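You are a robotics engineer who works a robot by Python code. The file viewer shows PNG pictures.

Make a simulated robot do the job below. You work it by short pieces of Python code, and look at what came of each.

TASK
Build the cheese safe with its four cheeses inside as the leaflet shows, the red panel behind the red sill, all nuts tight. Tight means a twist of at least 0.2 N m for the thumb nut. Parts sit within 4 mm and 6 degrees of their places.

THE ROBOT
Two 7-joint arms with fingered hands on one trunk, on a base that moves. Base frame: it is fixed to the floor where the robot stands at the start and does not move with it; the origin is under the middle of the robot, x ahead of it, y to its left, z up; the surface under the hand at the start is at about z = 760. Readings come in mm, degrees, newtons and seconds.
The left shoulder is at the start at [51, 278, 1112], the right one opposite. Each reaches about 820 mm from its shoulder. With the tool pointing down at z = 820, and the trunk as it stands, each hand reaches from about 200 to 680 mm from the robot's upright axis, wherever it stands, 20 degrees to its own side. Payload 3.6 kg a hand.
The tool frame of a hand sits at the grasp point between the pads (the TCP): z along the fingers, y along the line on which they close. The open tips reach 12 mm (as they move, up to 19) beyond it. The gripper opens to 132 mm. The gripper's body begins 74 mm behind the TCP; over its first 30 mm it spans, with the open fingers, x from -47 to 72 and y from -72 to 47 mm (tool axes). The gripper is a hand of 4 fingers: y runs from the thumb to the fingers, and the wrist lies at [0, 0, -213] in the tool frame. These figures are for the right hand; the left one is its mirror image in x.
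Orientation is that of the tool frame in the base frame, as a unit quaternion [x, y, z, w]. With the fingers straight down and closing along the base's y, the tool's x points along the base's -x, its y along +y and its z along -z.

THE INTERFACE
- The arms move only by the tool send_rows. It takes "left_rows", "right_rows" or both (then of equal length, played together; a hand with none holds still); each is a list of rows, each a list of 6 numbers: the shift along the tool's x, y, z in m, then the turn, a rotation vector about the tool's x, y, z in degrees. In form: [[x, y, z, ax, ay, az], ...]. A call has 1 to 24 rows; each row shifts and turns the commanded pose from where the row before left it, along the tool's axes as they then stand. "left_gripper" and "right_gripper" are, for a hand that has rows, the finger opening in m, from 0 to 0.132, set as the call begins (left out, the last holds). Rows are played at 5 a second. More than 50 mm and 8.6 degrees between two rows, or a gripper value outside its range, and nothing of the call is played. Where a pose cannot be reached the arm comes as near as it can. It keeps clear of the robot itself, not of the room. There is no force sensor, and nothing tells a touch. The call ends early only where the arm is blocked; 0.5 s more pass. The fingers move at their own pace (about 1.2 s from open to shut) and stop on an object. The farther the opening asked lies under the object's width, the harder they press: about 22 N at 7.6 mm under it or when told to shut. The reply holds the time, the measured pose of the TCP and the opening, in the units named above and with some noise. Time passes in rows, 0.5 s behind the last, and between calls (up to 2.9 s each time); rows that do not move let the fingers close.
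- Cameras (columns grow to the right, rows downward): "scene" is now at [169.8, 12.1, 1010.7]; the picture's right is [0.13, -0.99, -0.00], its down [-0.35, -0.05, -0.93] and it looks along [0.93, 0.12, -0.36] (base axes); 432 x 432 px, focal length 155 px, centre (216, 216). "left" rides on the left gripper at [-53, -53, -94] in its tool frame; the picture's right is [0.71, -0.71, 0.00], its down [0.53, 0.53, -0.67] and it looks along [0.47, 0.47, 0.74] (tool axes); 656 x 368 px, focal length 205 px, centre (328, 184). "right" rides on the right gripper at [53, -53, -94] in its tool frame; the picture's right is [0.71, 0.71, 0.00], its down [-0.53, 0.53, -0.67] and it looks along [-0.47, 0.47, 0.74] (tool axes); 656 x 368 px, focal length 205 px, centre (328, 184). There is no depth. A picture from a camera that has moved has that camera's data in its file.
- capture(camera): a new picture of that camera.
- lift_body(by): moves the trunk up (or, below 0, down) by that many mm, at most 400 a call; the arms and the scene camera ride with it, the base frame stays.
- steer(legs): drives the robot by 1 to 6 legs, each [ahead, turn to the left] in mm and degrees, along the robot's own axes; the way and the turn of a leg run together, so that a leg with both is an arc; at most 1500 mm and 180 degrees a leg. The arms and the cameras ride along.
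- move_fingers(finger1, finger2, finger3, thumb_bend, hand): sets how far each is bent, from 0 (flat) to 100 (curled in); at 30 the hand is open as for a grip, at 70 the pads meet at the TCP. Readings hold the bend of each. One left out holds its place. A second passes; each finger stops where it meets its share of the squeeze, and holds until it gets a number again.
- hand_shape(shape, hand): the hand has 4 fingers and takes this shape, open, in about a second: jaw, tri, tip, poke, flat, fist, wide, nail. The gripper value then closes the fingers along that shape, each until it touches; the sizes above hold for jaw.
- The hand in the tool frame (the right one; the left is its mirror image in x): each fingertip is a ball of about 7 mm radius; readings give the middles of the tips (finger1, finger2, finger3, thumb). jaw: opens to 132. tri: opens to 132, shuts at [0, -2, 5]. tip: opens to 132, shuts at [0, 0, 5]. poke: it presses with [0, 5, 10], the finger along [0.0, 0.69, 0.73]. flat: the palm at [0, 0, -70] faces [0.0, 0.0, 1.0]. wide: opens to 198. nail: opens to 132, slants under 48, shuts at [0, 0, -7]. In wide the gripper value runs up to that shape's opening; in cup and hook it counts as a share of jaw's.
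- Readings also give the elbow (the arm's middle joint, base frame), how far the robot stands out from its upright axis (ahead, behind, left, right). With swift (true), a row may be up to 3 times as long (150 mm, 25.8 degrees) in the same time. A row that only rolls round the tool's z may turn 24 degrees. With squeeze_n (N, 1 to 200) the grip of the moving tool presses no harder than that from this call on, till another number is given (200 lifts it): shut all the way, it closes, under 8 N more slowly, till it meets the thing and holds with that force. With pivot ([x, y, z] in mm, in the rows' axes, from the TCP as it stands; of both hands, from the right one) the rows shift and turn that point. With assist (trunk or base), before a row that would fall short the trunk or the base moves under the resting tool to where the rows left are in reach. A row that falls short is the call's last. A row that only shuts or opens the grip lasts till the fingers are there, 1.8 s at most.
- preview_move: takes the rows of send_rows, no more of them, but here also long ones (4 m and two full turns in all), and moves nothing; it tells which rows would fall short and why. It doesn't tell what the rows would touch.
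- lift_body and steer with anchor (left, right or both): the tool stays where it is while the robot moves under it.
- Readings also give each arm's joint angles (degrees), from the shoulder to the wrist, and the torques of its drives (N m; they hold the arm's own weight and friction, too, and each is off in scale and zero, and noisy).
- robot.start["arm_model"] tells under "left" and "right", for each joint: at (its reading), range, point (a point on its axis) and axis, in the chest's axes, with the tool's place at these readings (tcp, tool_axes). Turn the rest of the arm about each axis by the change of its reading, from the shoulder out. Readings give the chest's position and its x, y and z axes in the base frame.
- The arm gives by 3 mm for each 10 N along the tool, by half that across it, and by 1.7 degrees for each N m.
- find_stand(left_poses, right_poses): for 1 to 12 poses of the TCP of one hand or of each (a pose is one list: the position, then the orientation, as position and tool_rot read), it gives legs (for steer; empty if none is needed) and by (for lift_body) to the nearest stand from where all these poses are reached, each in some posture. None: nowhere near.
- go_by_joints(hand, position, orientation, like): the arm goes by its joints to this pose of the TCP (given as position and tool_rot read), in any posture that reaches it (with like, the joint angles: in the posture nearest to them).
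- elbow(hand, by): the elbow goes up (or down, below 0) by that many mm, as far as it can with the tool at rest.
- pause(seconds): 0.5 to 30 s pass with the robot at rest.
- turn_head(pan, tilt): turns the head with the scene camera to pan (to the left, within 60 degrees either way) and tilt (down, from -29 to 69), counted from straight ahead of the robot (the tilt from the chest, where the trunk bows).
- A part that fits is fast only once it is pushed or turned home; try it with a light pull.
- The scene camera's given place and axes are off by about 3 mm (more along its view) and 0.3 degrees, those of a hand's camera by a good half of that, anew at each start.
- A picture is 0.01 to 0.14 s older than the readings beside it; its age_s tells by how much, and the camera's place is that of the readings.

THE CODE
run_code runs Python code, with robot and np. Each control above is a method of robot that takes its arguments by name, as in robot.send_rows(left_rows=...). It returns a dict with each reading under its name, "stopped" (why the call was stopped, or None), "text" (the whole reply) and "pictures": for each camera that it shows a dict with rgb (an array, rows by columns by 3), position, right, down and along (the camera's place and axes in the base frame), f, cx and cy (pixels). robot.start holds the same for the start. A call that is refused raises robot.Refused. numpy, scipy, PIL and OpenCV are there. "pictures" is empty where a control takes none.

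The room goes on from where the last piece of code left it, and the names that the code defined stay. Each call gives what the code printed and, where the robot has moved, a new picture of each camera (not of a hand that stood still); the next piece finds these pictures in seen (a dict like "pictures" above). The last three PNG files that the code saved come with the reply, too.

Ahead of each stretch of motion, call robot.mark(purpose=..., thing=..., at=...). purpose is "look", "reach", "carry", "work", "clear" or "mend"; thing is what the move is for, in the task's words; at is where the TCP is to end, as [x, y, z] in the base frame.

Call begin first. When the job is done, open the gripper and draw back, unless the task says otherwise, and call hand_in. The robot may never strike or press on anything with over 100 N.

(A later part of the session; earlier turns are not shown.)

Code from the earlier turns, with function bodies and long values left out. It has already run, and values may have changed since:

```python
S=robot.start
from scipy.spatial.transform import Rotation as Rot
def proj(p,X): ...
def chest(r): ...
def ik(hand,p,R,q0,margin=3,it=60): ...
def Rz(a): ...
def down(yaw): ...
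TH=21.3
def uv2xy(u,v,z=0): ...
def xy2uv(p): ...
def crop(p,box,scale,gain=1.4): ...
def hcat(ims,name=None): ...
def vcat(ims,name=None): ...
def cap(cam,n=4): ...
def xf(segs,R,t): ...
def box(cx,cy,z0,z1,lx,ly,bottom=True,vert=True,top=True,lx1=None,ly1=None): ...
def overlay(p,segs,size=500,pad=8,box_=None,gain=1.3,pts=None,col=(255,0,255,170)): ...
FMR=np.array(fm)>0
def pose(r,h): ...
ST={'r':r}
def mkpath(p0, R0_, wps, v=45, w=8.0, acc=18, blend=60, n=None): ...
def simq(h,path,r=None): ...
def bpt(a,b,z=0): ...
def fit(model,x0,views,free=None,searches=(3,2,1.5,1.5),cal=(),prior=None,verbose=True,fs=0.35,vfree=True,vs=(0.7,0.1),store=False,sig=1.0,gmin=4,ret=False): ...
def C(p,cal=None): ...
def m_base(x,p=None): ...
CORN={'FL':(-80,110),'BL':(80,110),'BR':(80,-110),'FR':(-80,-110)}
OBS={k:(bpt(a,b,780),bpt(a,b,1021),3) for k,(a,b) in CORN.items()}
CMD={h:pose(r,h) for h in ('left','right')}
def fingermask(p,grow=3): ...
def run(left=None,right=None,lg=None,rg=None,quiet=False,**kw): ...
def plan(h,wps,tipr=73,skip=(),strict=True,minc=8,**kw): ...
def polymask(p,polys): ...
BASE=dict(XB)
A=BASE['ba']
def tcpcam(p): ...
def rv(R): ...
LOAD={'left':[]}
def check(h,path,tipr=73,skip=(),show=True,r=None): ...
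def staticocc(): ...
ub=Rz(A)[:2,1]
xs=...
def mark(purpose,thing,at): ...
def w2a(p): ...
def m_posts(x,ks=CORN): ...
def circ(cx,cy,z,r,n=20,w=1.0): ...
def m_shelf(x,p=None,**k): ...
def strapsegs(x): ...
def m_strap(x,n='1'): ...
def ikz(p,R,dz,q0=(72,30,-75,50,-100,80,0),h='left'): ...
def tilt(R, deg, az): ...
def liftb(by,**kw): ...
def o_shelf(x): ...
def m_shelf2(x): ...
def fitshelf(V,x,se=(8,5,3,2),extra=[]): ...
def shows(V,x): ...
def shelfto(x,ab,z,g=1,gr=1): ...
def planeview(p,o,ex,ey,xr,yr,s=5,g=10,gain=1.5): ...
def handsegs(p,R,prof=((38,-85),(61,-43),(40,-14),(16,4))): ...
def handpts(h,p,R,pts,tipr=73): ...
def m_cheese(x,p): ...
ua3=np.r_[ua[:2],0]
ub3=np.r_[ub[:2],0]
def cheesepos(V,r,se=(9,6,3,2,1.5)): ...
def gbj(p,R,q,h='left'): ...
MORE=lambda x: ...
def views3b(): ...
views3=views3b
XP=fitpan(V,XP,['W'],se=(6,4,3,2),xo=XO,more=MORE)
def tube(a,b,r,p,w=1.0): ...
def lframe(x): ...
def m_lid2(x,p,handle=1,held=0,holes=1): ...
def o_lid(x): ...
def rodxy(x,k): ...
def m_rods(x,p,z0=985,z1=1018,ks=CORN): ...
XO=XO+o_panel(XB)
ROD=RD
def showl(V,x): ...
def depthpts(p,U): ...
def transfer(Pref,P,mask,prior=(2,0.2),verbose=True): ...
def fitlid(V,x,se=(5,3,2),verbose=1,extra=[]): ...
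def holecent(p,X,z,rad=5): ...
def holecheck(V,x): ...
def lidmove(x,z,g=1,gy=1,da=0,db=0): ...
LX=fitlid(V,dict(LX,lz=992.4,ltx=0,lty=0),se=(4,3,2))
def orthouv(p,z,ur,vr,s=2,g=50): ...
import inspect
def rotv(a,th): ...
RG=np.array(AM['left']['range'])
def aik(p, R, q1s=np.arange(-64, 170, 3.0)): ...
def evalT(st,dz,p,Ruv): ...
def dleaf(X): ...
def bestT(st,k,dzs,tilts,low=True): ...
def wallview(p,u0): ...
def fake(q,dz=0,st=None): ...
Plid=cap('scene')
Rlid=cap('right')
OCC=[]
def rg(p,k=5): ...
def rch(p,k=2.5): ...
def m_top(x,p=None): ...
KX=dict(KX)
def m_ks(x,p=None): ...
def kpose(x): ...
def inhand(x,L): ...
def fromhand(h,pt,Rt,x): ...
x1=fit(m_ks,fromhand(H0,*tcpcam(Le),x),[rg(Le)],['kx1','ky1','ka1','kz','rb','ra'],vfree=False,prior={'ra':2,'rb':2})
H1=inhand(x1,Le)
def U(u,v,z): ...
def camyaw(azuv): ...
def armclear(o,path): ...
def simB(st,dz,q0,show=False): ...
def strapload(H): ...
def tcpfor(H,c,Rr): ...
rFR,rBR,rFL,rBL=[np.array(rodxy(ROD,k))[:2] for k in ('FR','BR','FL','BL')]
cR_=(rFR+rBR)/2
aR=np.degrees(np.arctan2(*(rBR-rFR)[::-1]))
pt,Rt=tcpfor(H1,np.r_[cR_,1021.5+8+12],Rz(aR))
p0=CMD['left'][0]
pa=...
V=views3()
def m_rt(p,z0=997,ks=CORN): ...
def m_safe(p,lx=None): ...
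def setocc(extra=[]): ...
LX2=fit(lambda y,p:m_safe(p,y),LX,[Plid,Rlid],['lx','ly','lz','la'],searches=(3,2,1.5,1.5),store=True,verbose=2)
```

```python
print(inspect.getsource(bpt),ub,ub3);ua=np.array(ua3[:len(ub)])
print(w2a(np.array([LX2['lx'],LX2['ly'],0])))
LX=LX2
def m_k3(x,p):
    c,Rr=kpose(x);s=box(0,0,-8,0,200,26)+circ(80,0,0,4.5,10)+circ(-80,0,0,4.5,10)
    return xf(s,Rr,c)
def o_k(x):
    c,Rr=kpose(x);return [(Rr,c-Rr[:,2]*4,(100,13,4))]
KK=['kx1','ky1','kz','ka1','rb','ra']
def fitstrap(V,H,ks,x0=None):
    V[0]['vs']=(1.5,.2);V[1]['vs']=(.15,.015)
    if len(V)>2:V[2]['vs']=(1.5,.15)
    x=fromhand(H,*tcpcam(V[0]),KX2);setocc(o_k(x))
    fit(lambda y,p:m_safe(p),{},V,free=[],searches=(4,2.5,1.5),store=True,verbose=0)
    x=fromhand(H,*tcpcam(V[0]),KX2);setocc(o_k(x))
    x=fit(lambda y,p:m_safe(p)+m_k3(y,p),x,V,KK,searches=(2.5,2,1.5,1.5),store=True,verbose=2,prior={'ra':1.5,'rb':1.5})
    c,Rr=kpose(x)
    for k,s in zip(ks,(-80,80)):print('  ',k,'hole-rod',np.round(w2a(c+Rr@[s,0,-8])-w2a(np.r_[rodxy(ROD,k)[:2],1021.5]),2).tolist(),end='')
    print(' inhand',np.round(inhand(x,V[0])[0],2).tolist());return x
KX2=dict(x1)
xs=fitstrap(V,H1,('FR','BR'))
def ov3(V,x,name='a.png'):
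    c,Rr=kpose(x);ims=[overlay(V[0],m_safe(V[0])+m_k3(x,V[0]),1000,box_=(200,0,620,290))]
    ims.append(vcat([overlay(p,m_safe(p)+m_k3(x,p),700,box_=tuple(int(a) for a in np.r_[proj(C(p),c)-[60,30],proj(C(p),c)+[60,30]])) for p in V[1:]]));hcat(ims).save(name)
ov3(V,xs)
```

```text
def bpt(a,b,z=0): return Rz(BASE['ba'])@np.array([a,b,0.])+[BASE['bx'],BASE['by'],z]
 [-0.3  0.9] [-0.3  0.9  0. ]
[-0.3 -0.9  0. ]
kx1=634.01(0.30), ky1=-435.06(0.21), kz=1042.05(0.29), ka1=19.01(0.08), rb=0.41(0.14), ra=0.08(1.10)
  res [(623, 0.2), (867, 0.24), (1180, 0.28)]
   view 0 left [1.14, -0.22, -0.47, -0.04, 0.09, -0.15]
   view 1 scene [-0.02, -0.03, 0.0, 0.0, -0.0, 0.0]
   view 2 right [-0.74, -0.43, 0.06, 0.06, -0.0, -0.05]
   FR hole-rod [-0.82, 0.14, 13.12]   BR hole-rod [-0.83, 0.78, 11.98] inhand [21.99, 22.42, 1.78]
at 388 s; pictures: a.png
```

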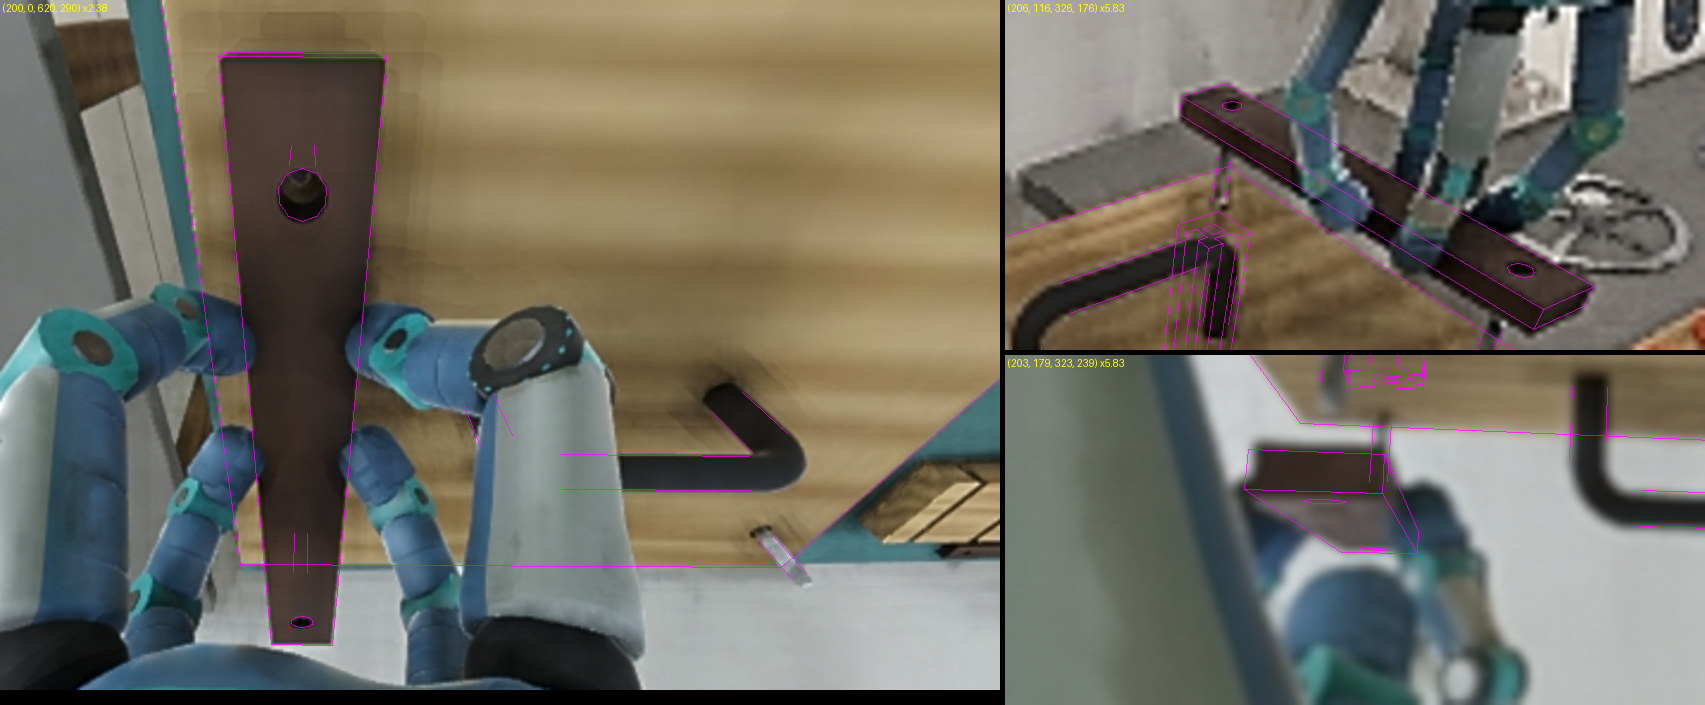

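```python
def m_k3(x,p):
    c,Rr=kpose(x);s=box(0,0,-10,0,200,26)+circ(80,0,0,4.5,10)+circ(-80,0,0,4.5,10)
    return xf(s,Rr,c)
def strapmove(x,L,ks,zb,g=0.9):
    c,Rr=kpose(x);r0,r1=[rodxy(ROD,k)[:2] for k in ks];Rg=Rz(np.degrees(np.arctan2(*(r1-r0)[::-1])));cg=np.r_[(r0+r1)/2,zb+10]
    pt,Rt=tcpcam(L);v=Rot.from_matrix(Rg@Rr.T).as_rotvec();v-=0.7*(v@Rr[:,0])*Rr[:,0];dR=Rot.from_rotvec(g*v).as_matrix();d=cg+dR@(pt-c)-pt;d[:2]*=g
    print('move',np.round(Rz(-A)@d,2),np.round(np.degrees(v),2));return CMD['left'][0]+d,dR@CMD['left'][1]
H1=inhand(xs,V[0])
p_,R_=strapmove(xs,V[0],('FR','BR'),1024)
r=run(mkpath(*CMD['left'],[(p_,R_,4)]))
V=views3();V[0]['mask']=fingermask(V[0],4)
xs=fitstrap(V,H1,('FR','BR'));ov3(V,xs)
hcat([crop(V[0],(307,62,347,102),14,2.5),crop(V[2],(233,175,293,215),14,1.2)]).save('b.png')
```

```text
move [ 0.7 -0.3 -8.2] [ 0.1 -0.4 -0.2]
t=388.9 left pos [ 606.1 -446.5 1035. ] yaw -115.89 err [ 0.1 -1.2 -0.7] [-0.15, -0.07, 0.25] gap 39.2 stopped None
   q [78.6, 21.4, -78.4, 69.7, -97.3, 80.3, -104.5] elbow [632.3, -162.7, 1303.1] chest [181.3, -174.5, 1340.4] tq [15.32, 3.34, 6.63, 1.17, -0.24, -0.01, 0.07]
kx1=636.86(0.28), ky1=-435.26(0.19), kz=1033.00(0.27), ka1=18.93(0.08), rb=0.12(0.14), ra=-0.18(1.05)
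  res [(636, 0.2), (865, 0.25), (1191, 0.28)]
   view 0 left [0.64, -0.69, -0.79, 0.12, 0.07, -0.12]
   view 1 scene [0.01, -0.07, -0.01, 0.01, 0.0, 0.0]
   view 2 right [-1.08, -0.58, 0.14, 0.04, 0.05, -0.04]
   FR hole-rod [1.84, -0.89, 3.67]   BR hole-rod [1.84, -0.48, 3.32] inhand [22.09, 22.5, 1.72]
at 389 s; pictures: scene, left, a.png, b.png
```

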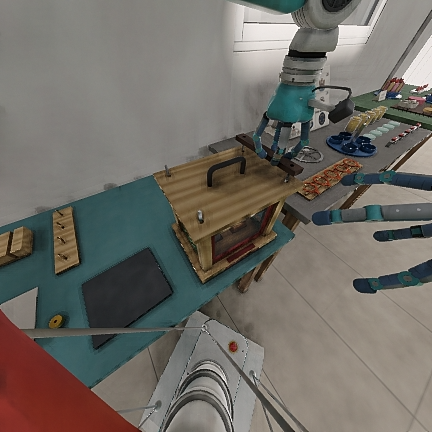

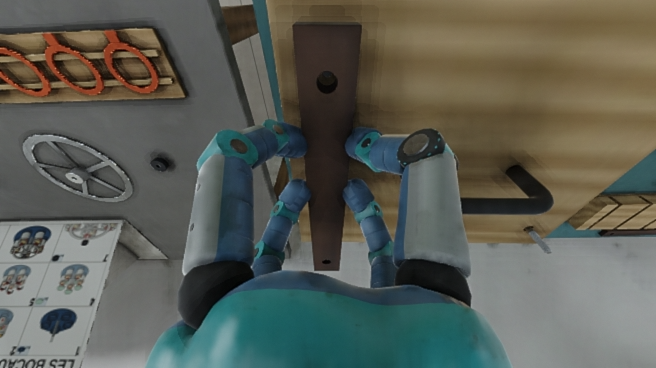

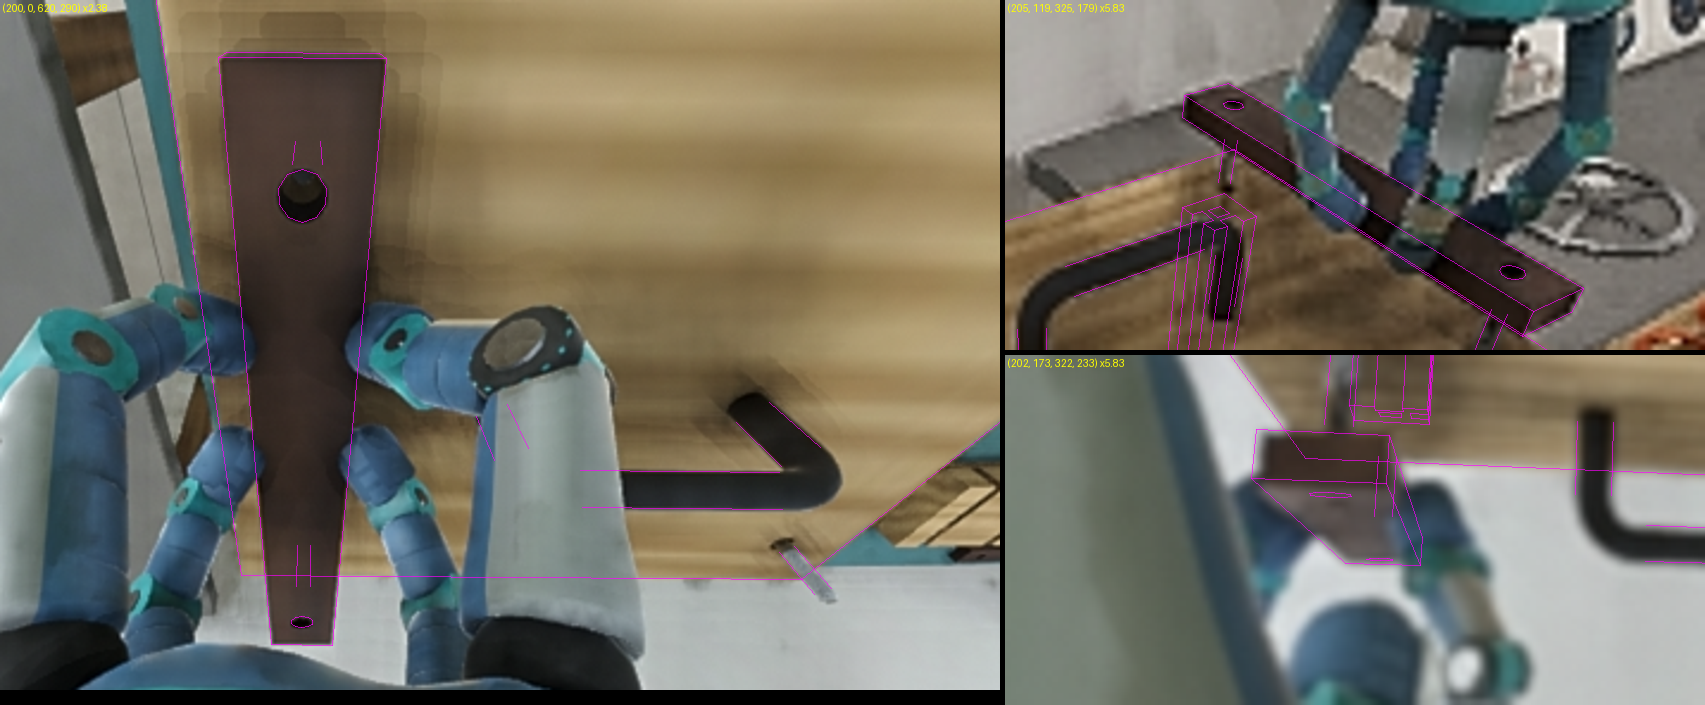

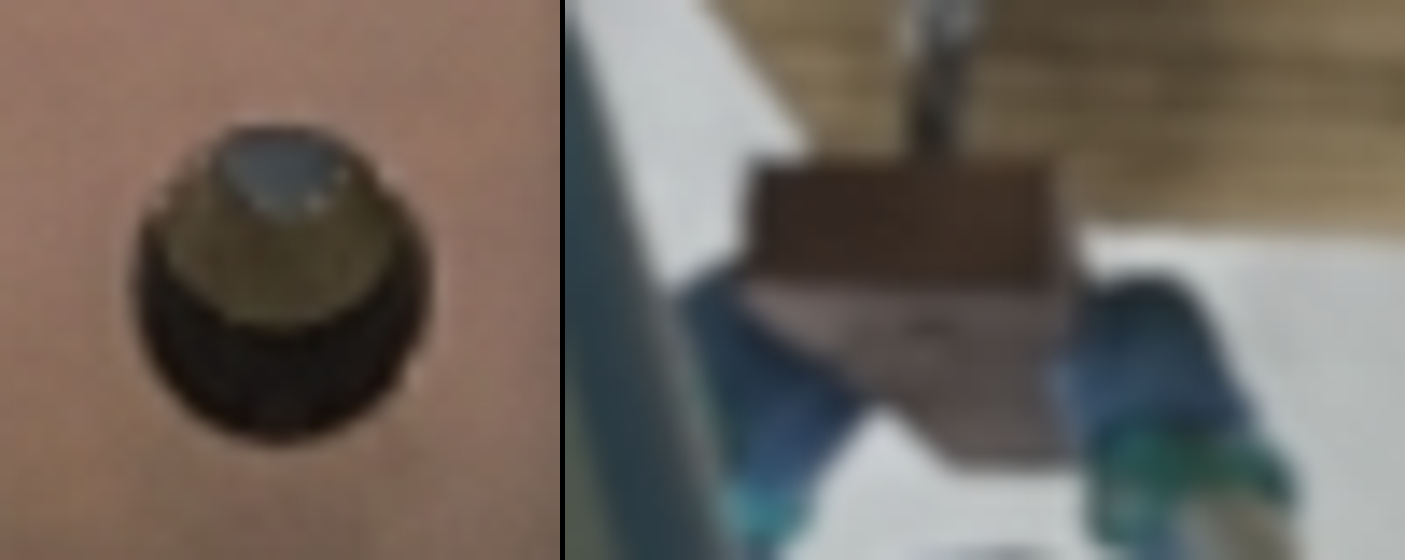

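```python
p_=CMD['left'][0]-1.2*ua3+0.3*ub3;R_=CMD['left'][1]
r=run([(p_,R_),(p_+[0,0,-1],R_),(p_+[0,0,-3],R_),(p_+[0,0,-5.5],R_)])
V=views3();V[0]['mask']=fingermask(V[0],4)
xs=fitstrap(V,H1,('FR','BR'));ov3(V,xs)
hcat([crop(V[0],(307,62,347,102),14,2.5),crop(V[2],(233,175,293,215),14,1.2)]).save('b.png')
```

```text
t=390.0 left pos [ 604.2 -446.2 1029.5] yaw -115.89 err [-0.6 -0.8 -0.7] [-0.31, -0.03, 0.25] gap 39.2 stopped None
   q [78.1, 21.1, -78.8, 69.8, -97.7, 79.8, -104.1] elbow [630.4, -159.4, 1300.8] chest [181.3, -174.5, 1340.4] tq [15.25, 3.37, 6.69, 1.04, -0.24, -0.01, -0.01]
kx1=633.96(0.29), ky1=-435.05(0.20), kz=1027.65(0.27), ka1=18.93(0.09), rb=0.08(0.15), ra=-0.26(1.05)
  res [(591, 0.2), (835, 0.24), (1196, 0.27)]
   view 0 left [0.87, -1.5, -1.03, 0.05, 0.07, -0.16]
   view 1 scene [-0.0, -0.04, -0.0, 0.0, 0.0, 0.0]
   view 2 right [-0.81, -0.52, 0.15, 0.05, 0.02, -0.05]
   FR hole-rod [-0.83, 0.22, -1.74]   BR hole-rod [-0.83, 0.64, -1.97] inhand [22.11, 22.52, 1.64]
at 390 s; pictures: scene, left, a.png, b.png
```

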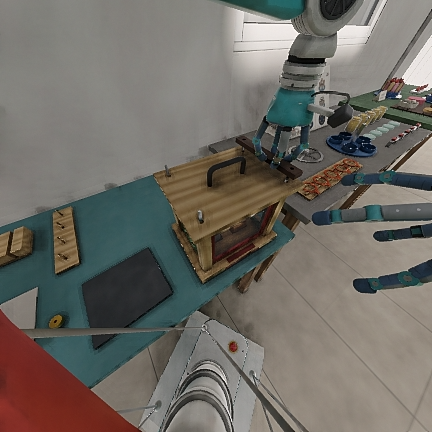

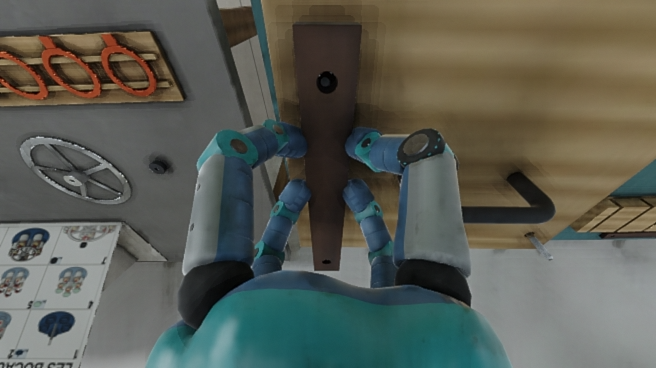

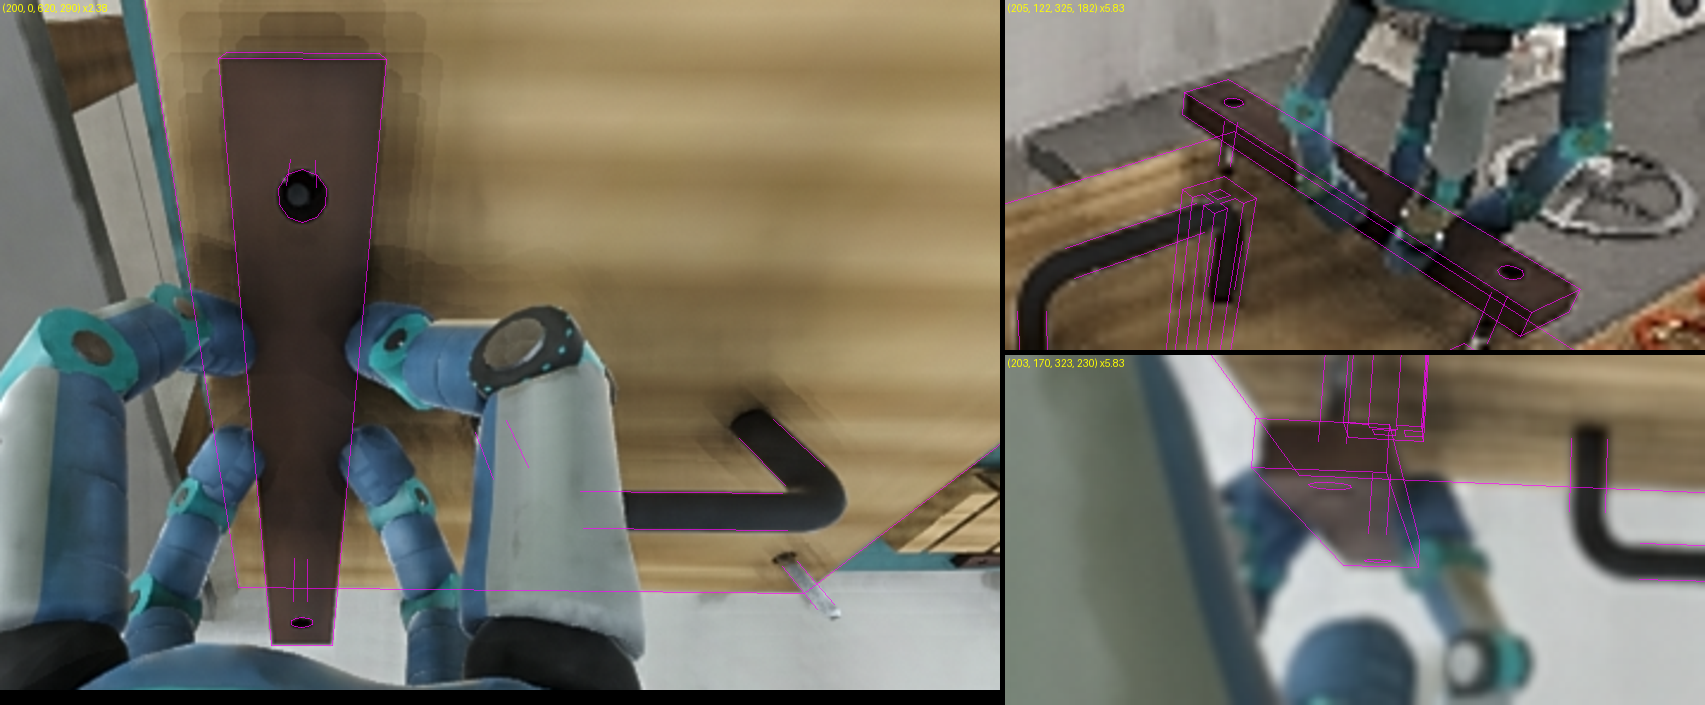

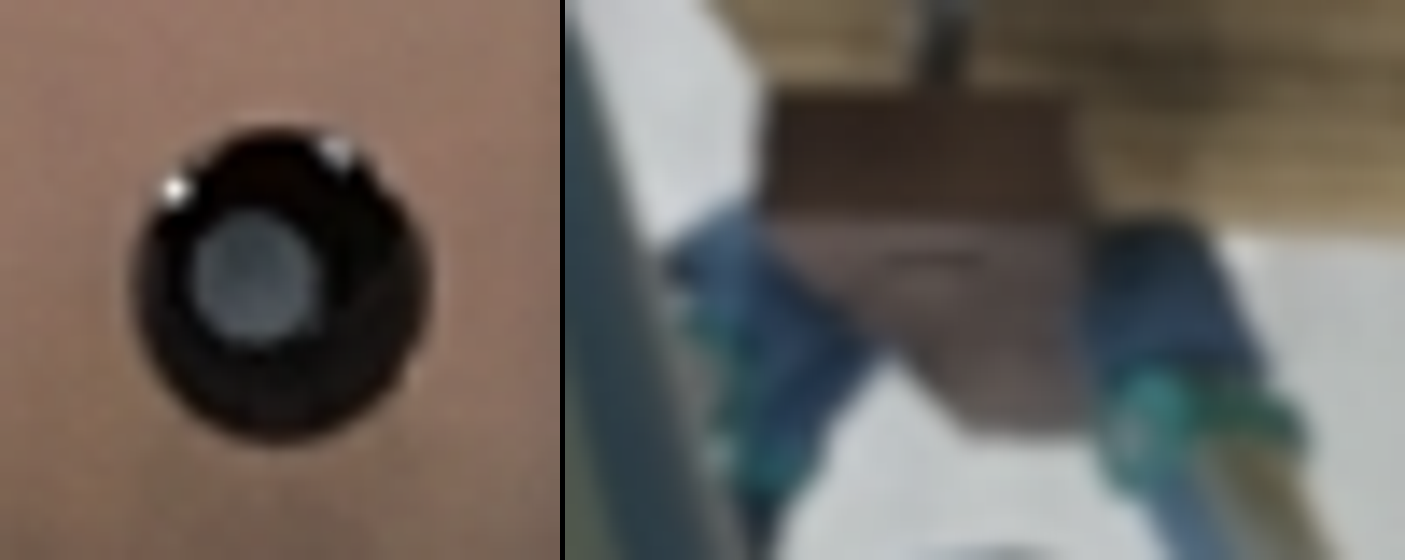

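```python
p_=CMD['left'][0]+0.5*ua3-0.4*ub3+[0,0,-23.8]
r=run(mkpath(*CMD['left'],[(p_,None,4)]))
V=views3();V[0]['mask']=fingermask(V[0],4)
xs=fitstrap(V,H1,('FR','BR'));ov3(V,xs)
hcat([crop(V[0],(297,52,357,122),10,2),crop(V[0],(297,230,357,290),10,2)]).save('b.png')
```

```text
t=391.9 left pos [ 605.4 -445.1 1008.3] yaw -115.89 err [0.  0.5 1.9] [-0.25, -0.13, 0.25] gap 39.2 stopped None
   q [76.4, 19.9, -79.9, 67.8, -98.9, 77.8, -105.0] elbow [628.3, -162.2, 1286.9] chest [181.2, -174.5, 1340.4] tq [14.72, 3.7, 5.97, 1.5, -0.1, 0.22, 0.06]
kx1=635.04(0.19), ky1=-434.31(0.13), kz=1005.71(0.25), ka1=18.80(0.07), rb=0.05(0.15), ra=-0.50(1.08)
  res [(690, 0.22), (845, 0.25), (1221, 0.28)]
   view 0 left [1.13, -0.7, -1.04, 0.12, -0.08, -0.14]
   view 1 scene [0.04, -0.08, -0.01, 0.01, 0.0, 0.0]
   view 2 right [-1.14, -0.52, 0.1, 0.05, 0.06, -0.02]
   FR hole-rod [0.44, 0.73, -23.71]   BR hole-rod [0.44, 0.78, -23.86] inhand [22.03, 22.49, 1.53]
at 392 s; pictures: scene, left, a.png, b.png
```

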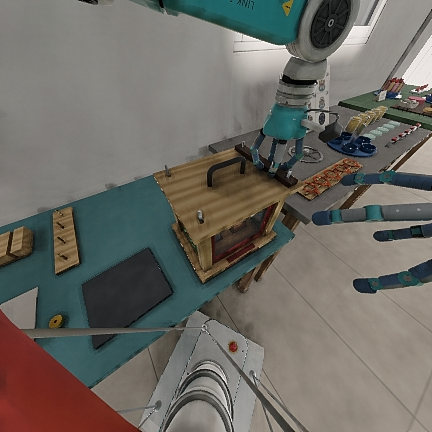

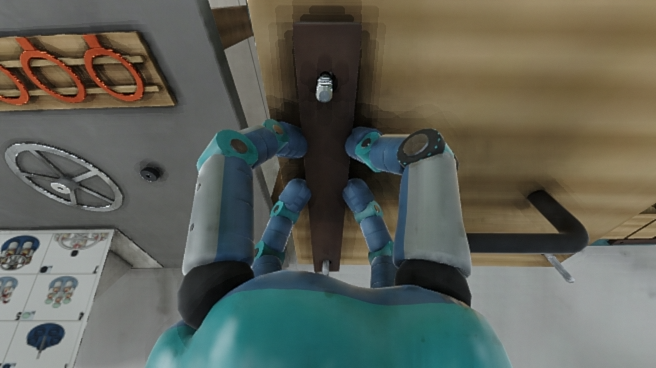

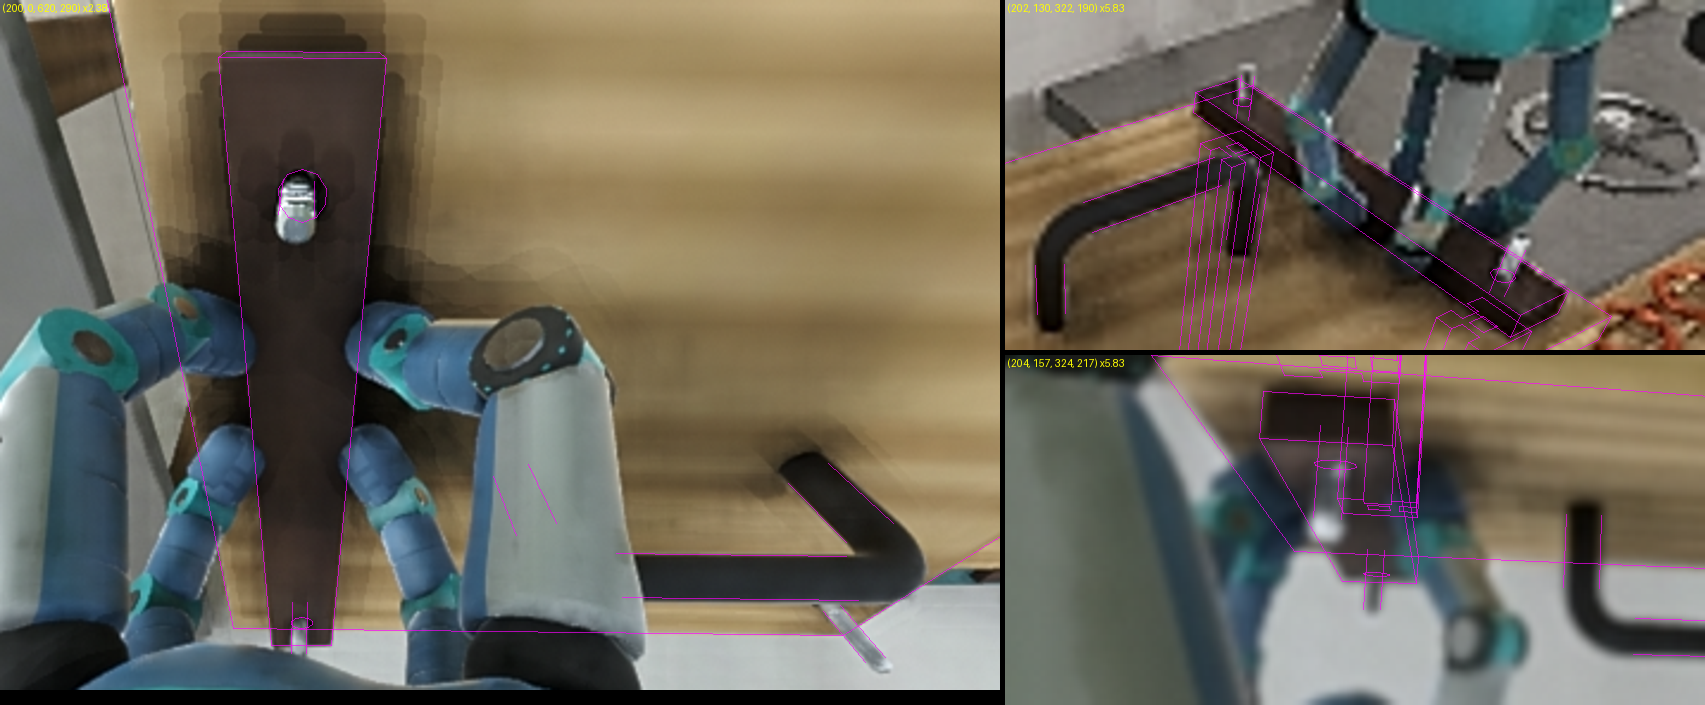

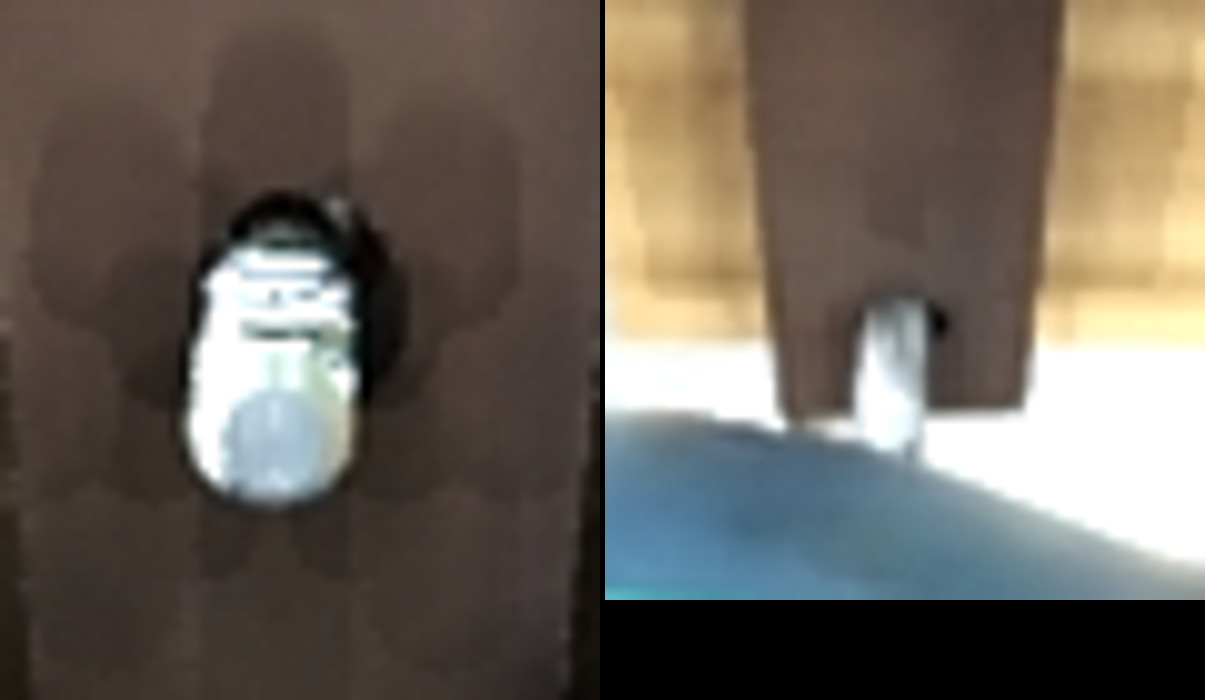

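```python
p0=CMD['left'][0];mark('clear','strap',p0+[0,0,85])
r=run([(p0+[0,0,-0.8],CMD['left'][1])],lg=58,quiet=True)
r=run([CMD['left']],quiet=True) if r['left_finger_gap']<50 else r
print(r['left_finger_gap']);LOAD['left']=[]
Ls=cap('left')
r=run(mkpath(*CMD['left'],[(p0+[0,0,85],down(-116.2),25)]))
V=views3();V[0]['mask']=fingermask(V[0],4)
V[0]['vs']=(1.5,.2);V[1]['vs']=(.15,.015);V[2]['vs']=(1.5,.15)
xk=dict(xs);xk.update(kz=1004,ra=0,rb=0,kt=10);setocc(o_k(xk))
def m_k4(x,p):
    c,Rr=kpose(x);return xf(box(0,0,-x['kt'],0,200,26)+circ(80,0,0,4.5,10)+circ(-80,0,0,4.5,10),Rr,c)
fit(lambda y,p:m_safe(p),{},V,free=[],searches=(4,2.5,1.5),store=True,verbose=0)
xk=fit(lambda y,p:m_safe(p)+m_k4(y,p),xk,V,['kx1','ky1','kz','ka1','kt'],searches=(2.5,2,1.5,1.5),store=True,verbose=2);ov3(V,xk);VR=V
```

```text
60.3
t=394.8 left pos [ 605.3 -446.9 1093.1] yaw -116.24 err [-0.1 -1.3  1.7] [-0.22, 0.13, -0.04] gap 57.1 stopped None
   q [83.3, 24.0, -75.7, 72.7, -93.2, 85.0, -103.8] elbow [637.2, -160.5, 1333.1] chest [181.3, -174.4, 1340.4] tq [15.59, 3.3, 6.78, 0.73, -0.12, 0.08, -0.01]
kx1=634.99(0.23), ky1=-434.61(0.16), kz=1005.33(0.28), ka1=18.32(0.11), kt=11.65(0.42)
  res [(669, 0.19), (911, 0.21), (1258, 0.28)]
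   view 0 left [0.83, -1.04, -1.74, 0.19, 0.03, -0.2]
   view 1 scene [0.04, -0.0, -0.01, 0.0, 0.0, 0.0]
   view 2 right [-1.04, -0.53, 0.02, 0.03, 0.03, -0.01]
at 395 s; pictures: scene, left, a.png
```

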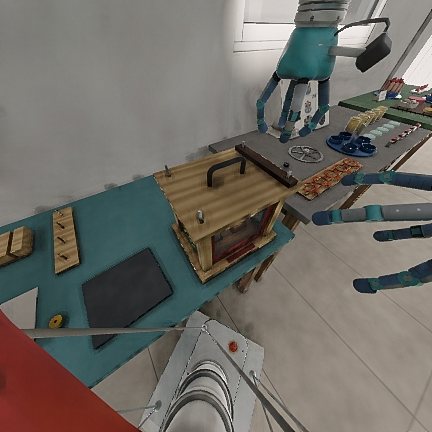

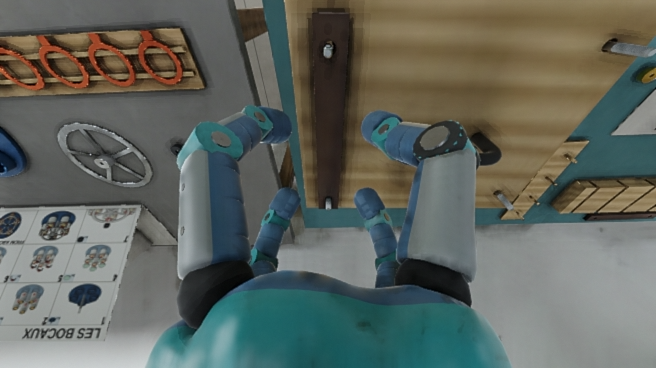

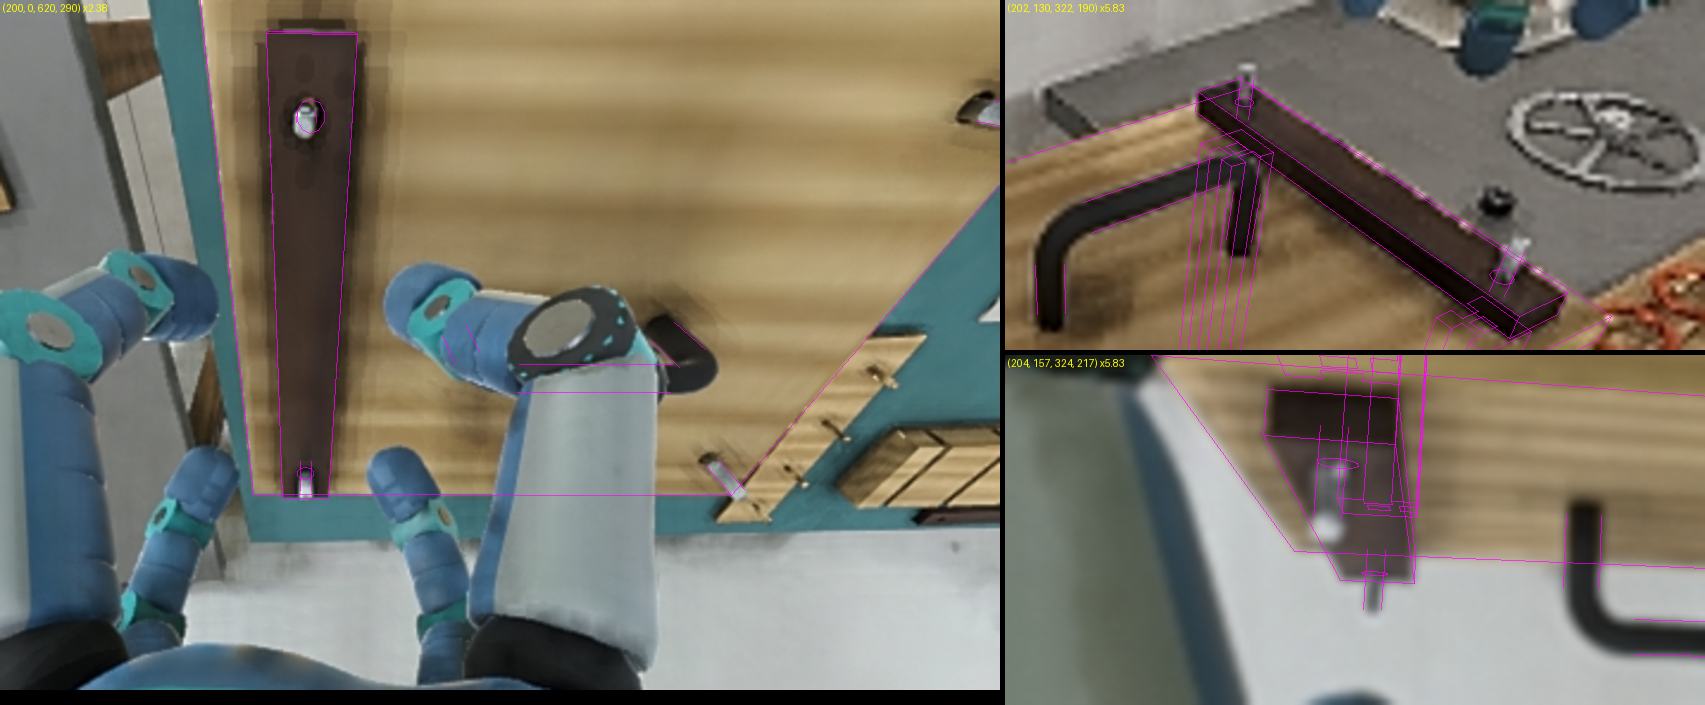

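```python
def drive(legs):
    r0=ST['r'];b0=np.array(r0['robot x, y, heading']);r=robot.steer(legs=legs);ST['r']=r;b=np.array(r['robot x, y, heading'])
    print(r['stopped'],[l for l in r['text'].split('\n') if l.split(':')[0] not in S and 'joints allow' not in l],'base',b,'uv',xy2uv(b[:2])[:2],b[2]-TH,r['clock'])
    for h in CMD:
        p,R=pose(r,h);Rn=Rz(b[2]-b0[2])@CMD[h][1];print(h,np.round(p,1),np.round(xy2uv(p)),'rot err',rv(R@Rn.T),r[h+'_joint angles']);CMD[h]=(p,Rn)
    return r
OBS['strapR']=(bpt(-95,-110,999),bpt(95,-110,999),8)
mark('reach','strap',U(872,235,773))
r=drive([[0,-29.5],[-232,0],[0,28]])
```

```text
None [] base [ 84.7  39.4 -39.9] uv [93.2  5.9] -61.2 400.1
left [ 499.3 -248.1 1093.2] [ 375. -413. 1093.] rot err [-0.2  0.1 -0.1] [83.3, 24.1, -75.7, 73.0, -93.2, 85.0, -103.3]
right [ 286.  -254.5 1041.4] [ 174. -341. 1041.] rot err [-0.3  0.1  0.1] [46.4, 54.8, -66.8, 131.3, 52.9, -54.5, -29.2]
at 400 s; pictures: scene, right, left
```

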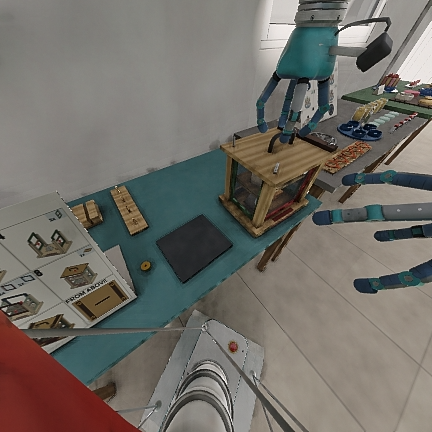

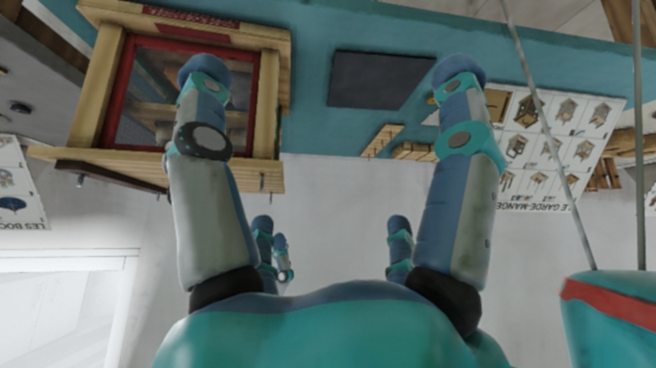

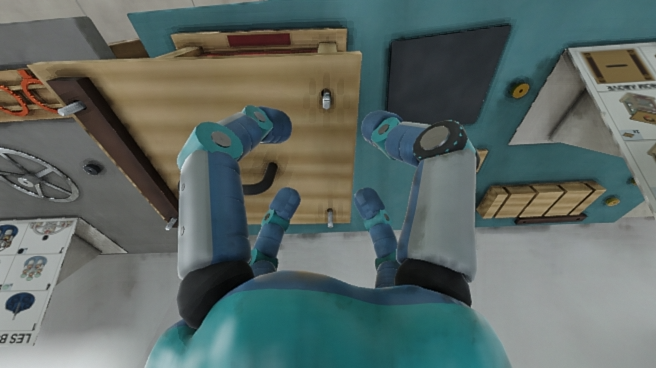

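```python
V=views3();V[0]['mask']=fingermask(V[0],4);V[0]['vs']=(3,.3);V[1]['vs']=(3,.3);V[2]['vs']=(3,.3)
XK1=dict(xk)
def m_safe(p,lx=None):
    s=m_lid2(lx or LX,p,held=1,holes=0)+[(a,b,n,2*w) for a,b,n,w in m_rt(p,997,[k for k in CORN if k not in STRAPPED])+m_rt(p,1007,[k for k in STRAPPED if k not in NUTTED])]
    for x in STRAPS:s=s+m_k4(x,p)
    return s if p['cam']=='left' else s+m_base(BASE)+m_posts(XP)
STRAPS=[XK1];STRAPPED=['FR','BR'];NUTTED=[]
def setocc(extra=[]):OCC[:]=[(R_,c,(12.5,12.5,h[2])) if h[2]==100 else (R_,c,h) for R_,c,h in staticocc()]+XO+o_lid(LX)+sum([o_k(x) for x in STRAPS],[])+extra
setocc();fit(lambda y,p:m_safe(p),{},V,free=[],searches=(4,2.5,1.5,1.5),store=True,verbose=2);VB=V
overlay(V[0],m_safe(V[0]),1400,box_=(0,20,420,260)).save('a.png')
orthouv(V[0],770,(380,930),(-100,500),1.6,50).save('b.png')
Rk=down(camyaw(-90));G2=U(872,237,0)
p0=CMD['left'][0]
pa=plan('left',[(U(640,-290,1085),down(camyaw(-155))),(U(810,-20,1010),down(camyaw(-115))),(np.r_[G2[:2],955],Rk)],tipr=36,blend=150,strict=False)
o=simq('left',pa);print(armclear(o,pa));print(np.round([a[0] for a in o[::2]]))
q=o[-1][0]
for dz in (-150,):
    pb=[(np.r_[G2[:2],z],Rk) for z in np.linspace(955+dz,773,5)];check('left',pb,34,r=fake(q,dz));print(armclear(simq('left',pb,fake(q,dz)),pb))
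```

```text
res [(843, 0.18), (608, 0.18), (1393, 0.31)]
   view 0 left [1.62, -2.12, -1.43, 0.07, -0.01, -0.42]
   view 1 scene [-0.05, 0.04, 0.2, -0.02, 0.01, 0.03]
   view 2 right [-0.25, 0.58, -1.57, 0.05, -0.04, 0.08]
left 22 rows; ik err 0.2 end q [  16.6   94.4  -78.5   53.9  -37.8   48.2 -130.3] elbow [ 510.6  454.4 1342.4] near {}
(191, 'finger')
[[  83.   25.  -76.   74.  -93.   85. -103.]
 [  80.   36.  -75.   81.  -93.   85. -100.]
 [  76.   48.  -74.   86.  -92.   83.  -99.]
 [  71.   59.  -74.   88.  -92.   81.  -99.]
 [  66.   70.  -73.   90.  -90.   77.  -97.]
 [  59.   80.  -73.   91.  -88.   72.  -96.]
 [  51.   88.  -73.   90.  -85.   65.  -96.]
 [  43.   94.  -75.   85.  -78.   58.  -99.]
 [  35.   98.  -77.   79.  -68.   51. -107.]
 [  25.   98.  -79.   69.  -53.   46. -118.]
 [  18.   95.  -79.   56.  -39.   48. -129.]]
left 5 rows; ik err 0.2 end q [  15.9   88.6  -78.5   47.9  -37.2   47.9 -132.1] elbow [ 514.3  448.3 1161.8] near {}
(85, 'upper')
at 400 s; pictures: scene, a.png, b.png
```

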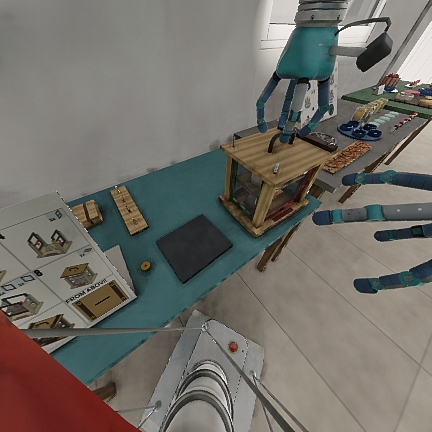

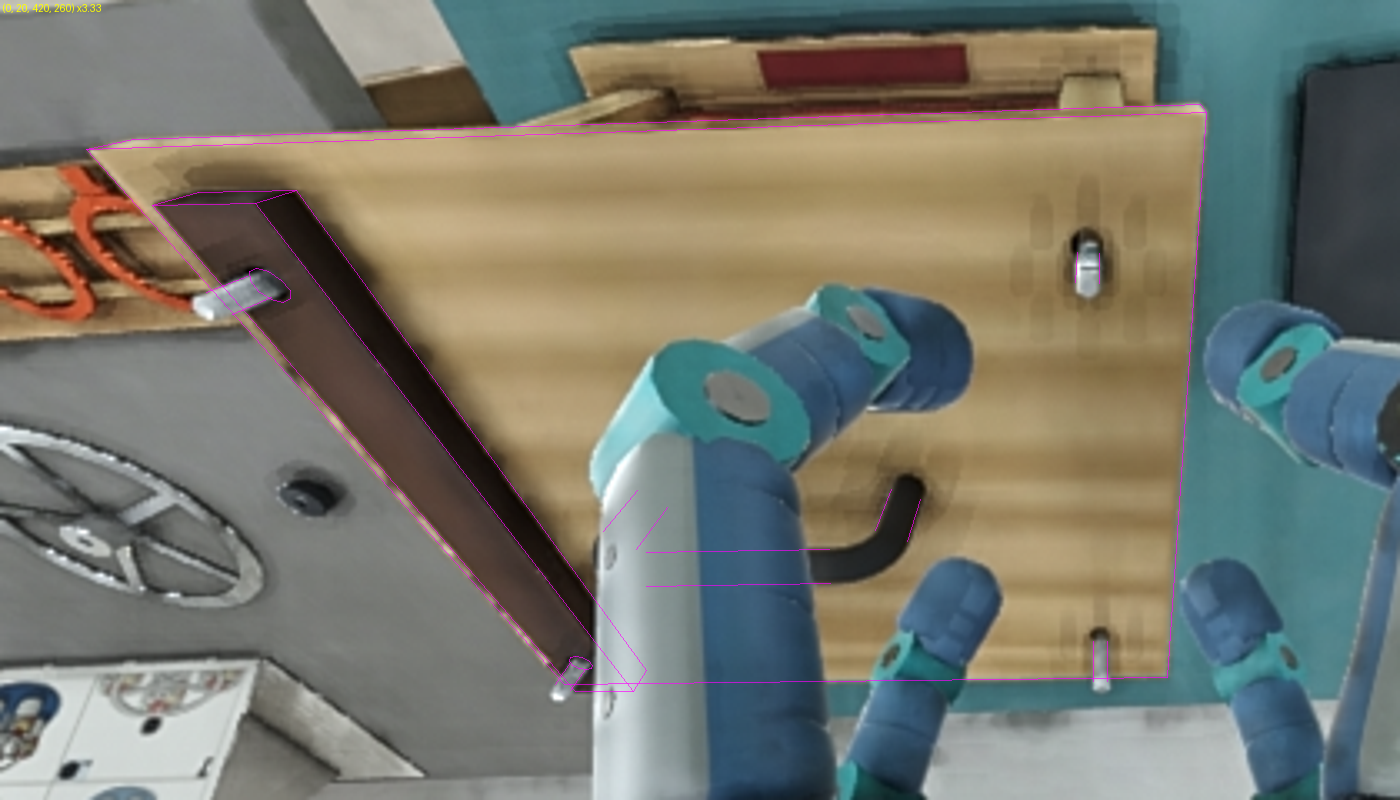

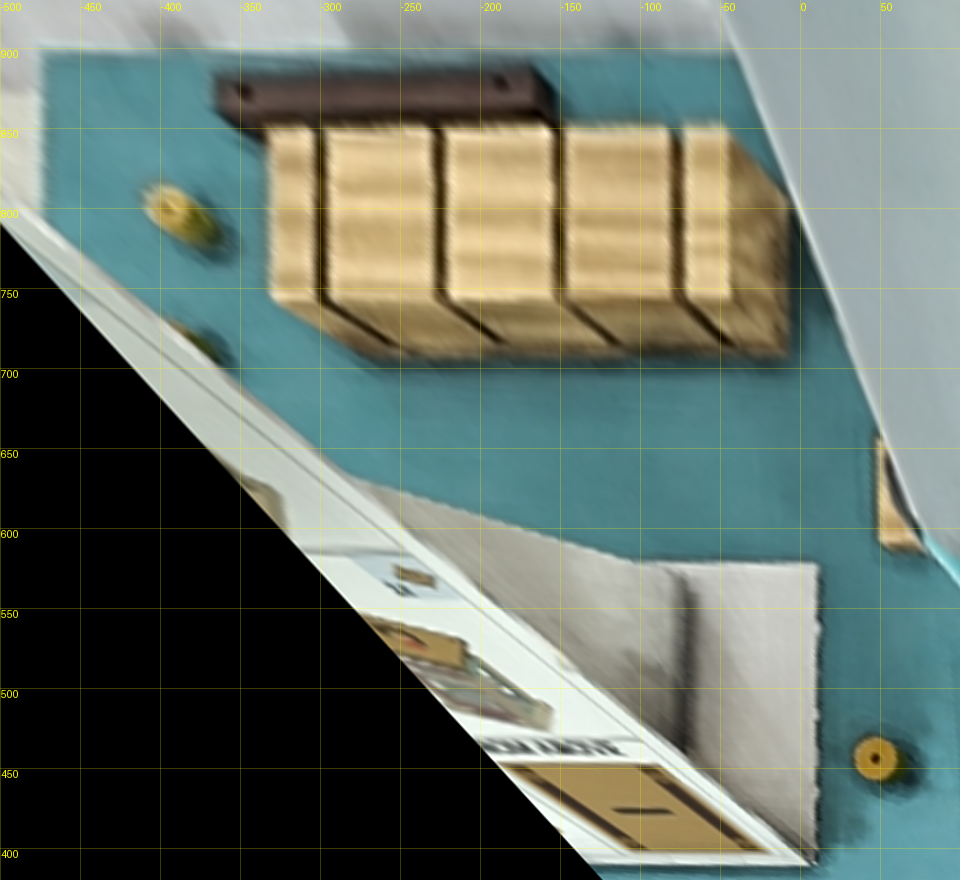

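```python
OBS['rack']=(U(805,20,785),U(805,280,785),10);OBS['rackf']=(U(722,20,785),U(722,280,785),10)
G2=U(874,236,0)
pa=plan('left',[(U(640,-290,1085),down(camyaw(-155))),(U(810,-20,1010),down(camyaw(-115))),(np.r_[G2[:2],955],Rk)],tipr=36,blend=150)
r=run(pa)
La=cap('left');La['mask']=fingermask(La,4);OCC[:]=[]
c=U(874,266,770);x0=dict(KX);x0.update(kx1=c[0],ky1=c[1],kz=770,ka1=TH+90)
K2=fit(m_top,x0,[rg(La)],['kx1','ky1','ka1'],searches=(6,4,2,1.5),vfree=False);print(xy2uv([K2['kx1'],K2['ky1']]),K2['ka1']-TH)
hcat([overlay(La,m_top(K2),700,20),orthouv(La,770,(560,930),(130,480),2,50)]).save('a.png')
pb=[(np.r_[G2[:2],z],Rk) for z in np.linspace(805,773,5)];f=fake(r['left_joint angles'],-150);check('left',pb,34,r=f);print(armclear(simq('left',pb,f),pb))
```

```text
left 22 rows; ik err 0.2 end q [  16.8   93.9  -78.3   53.   -38.1   48.8 -130.3] elbow [ 511.3  453.5 1340.3] near {}
t=404.9 left pos [728.8 538.1 950.6] yaw -23.77 err [ 0.2  0.7 -4.4] [-0.29, 0.29, -0.07] gap 57.1 stopped None
   q [15.1, 92.8, -76.0, 51.6, -38.5, 49.5, -130.7] elbow [510.7, 453.0, 1336.8] chest [86.6, 36.6, 1343.5] tq [3.07, 15.63, 3.75, -2.32, -0.25, 0.04, 0.02]
kx1=719.00(0.13), ky1=565.15(0.19), ka1=112.65(0.11)
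  res [(257, 0.14)]
[875.2 265.4   0. ] 91.34914362978014
left 5 rows; ik err 0.2 end q [  14.7   87.7  -76.2   46.9  -38.7   48.2 -131.7] elbow [ 515.3  448.7 1160.6] near {'rack': (17, 'finger', 4)}
(85, 'upper')
at 405 s; pictures: scene, left, a.png
```

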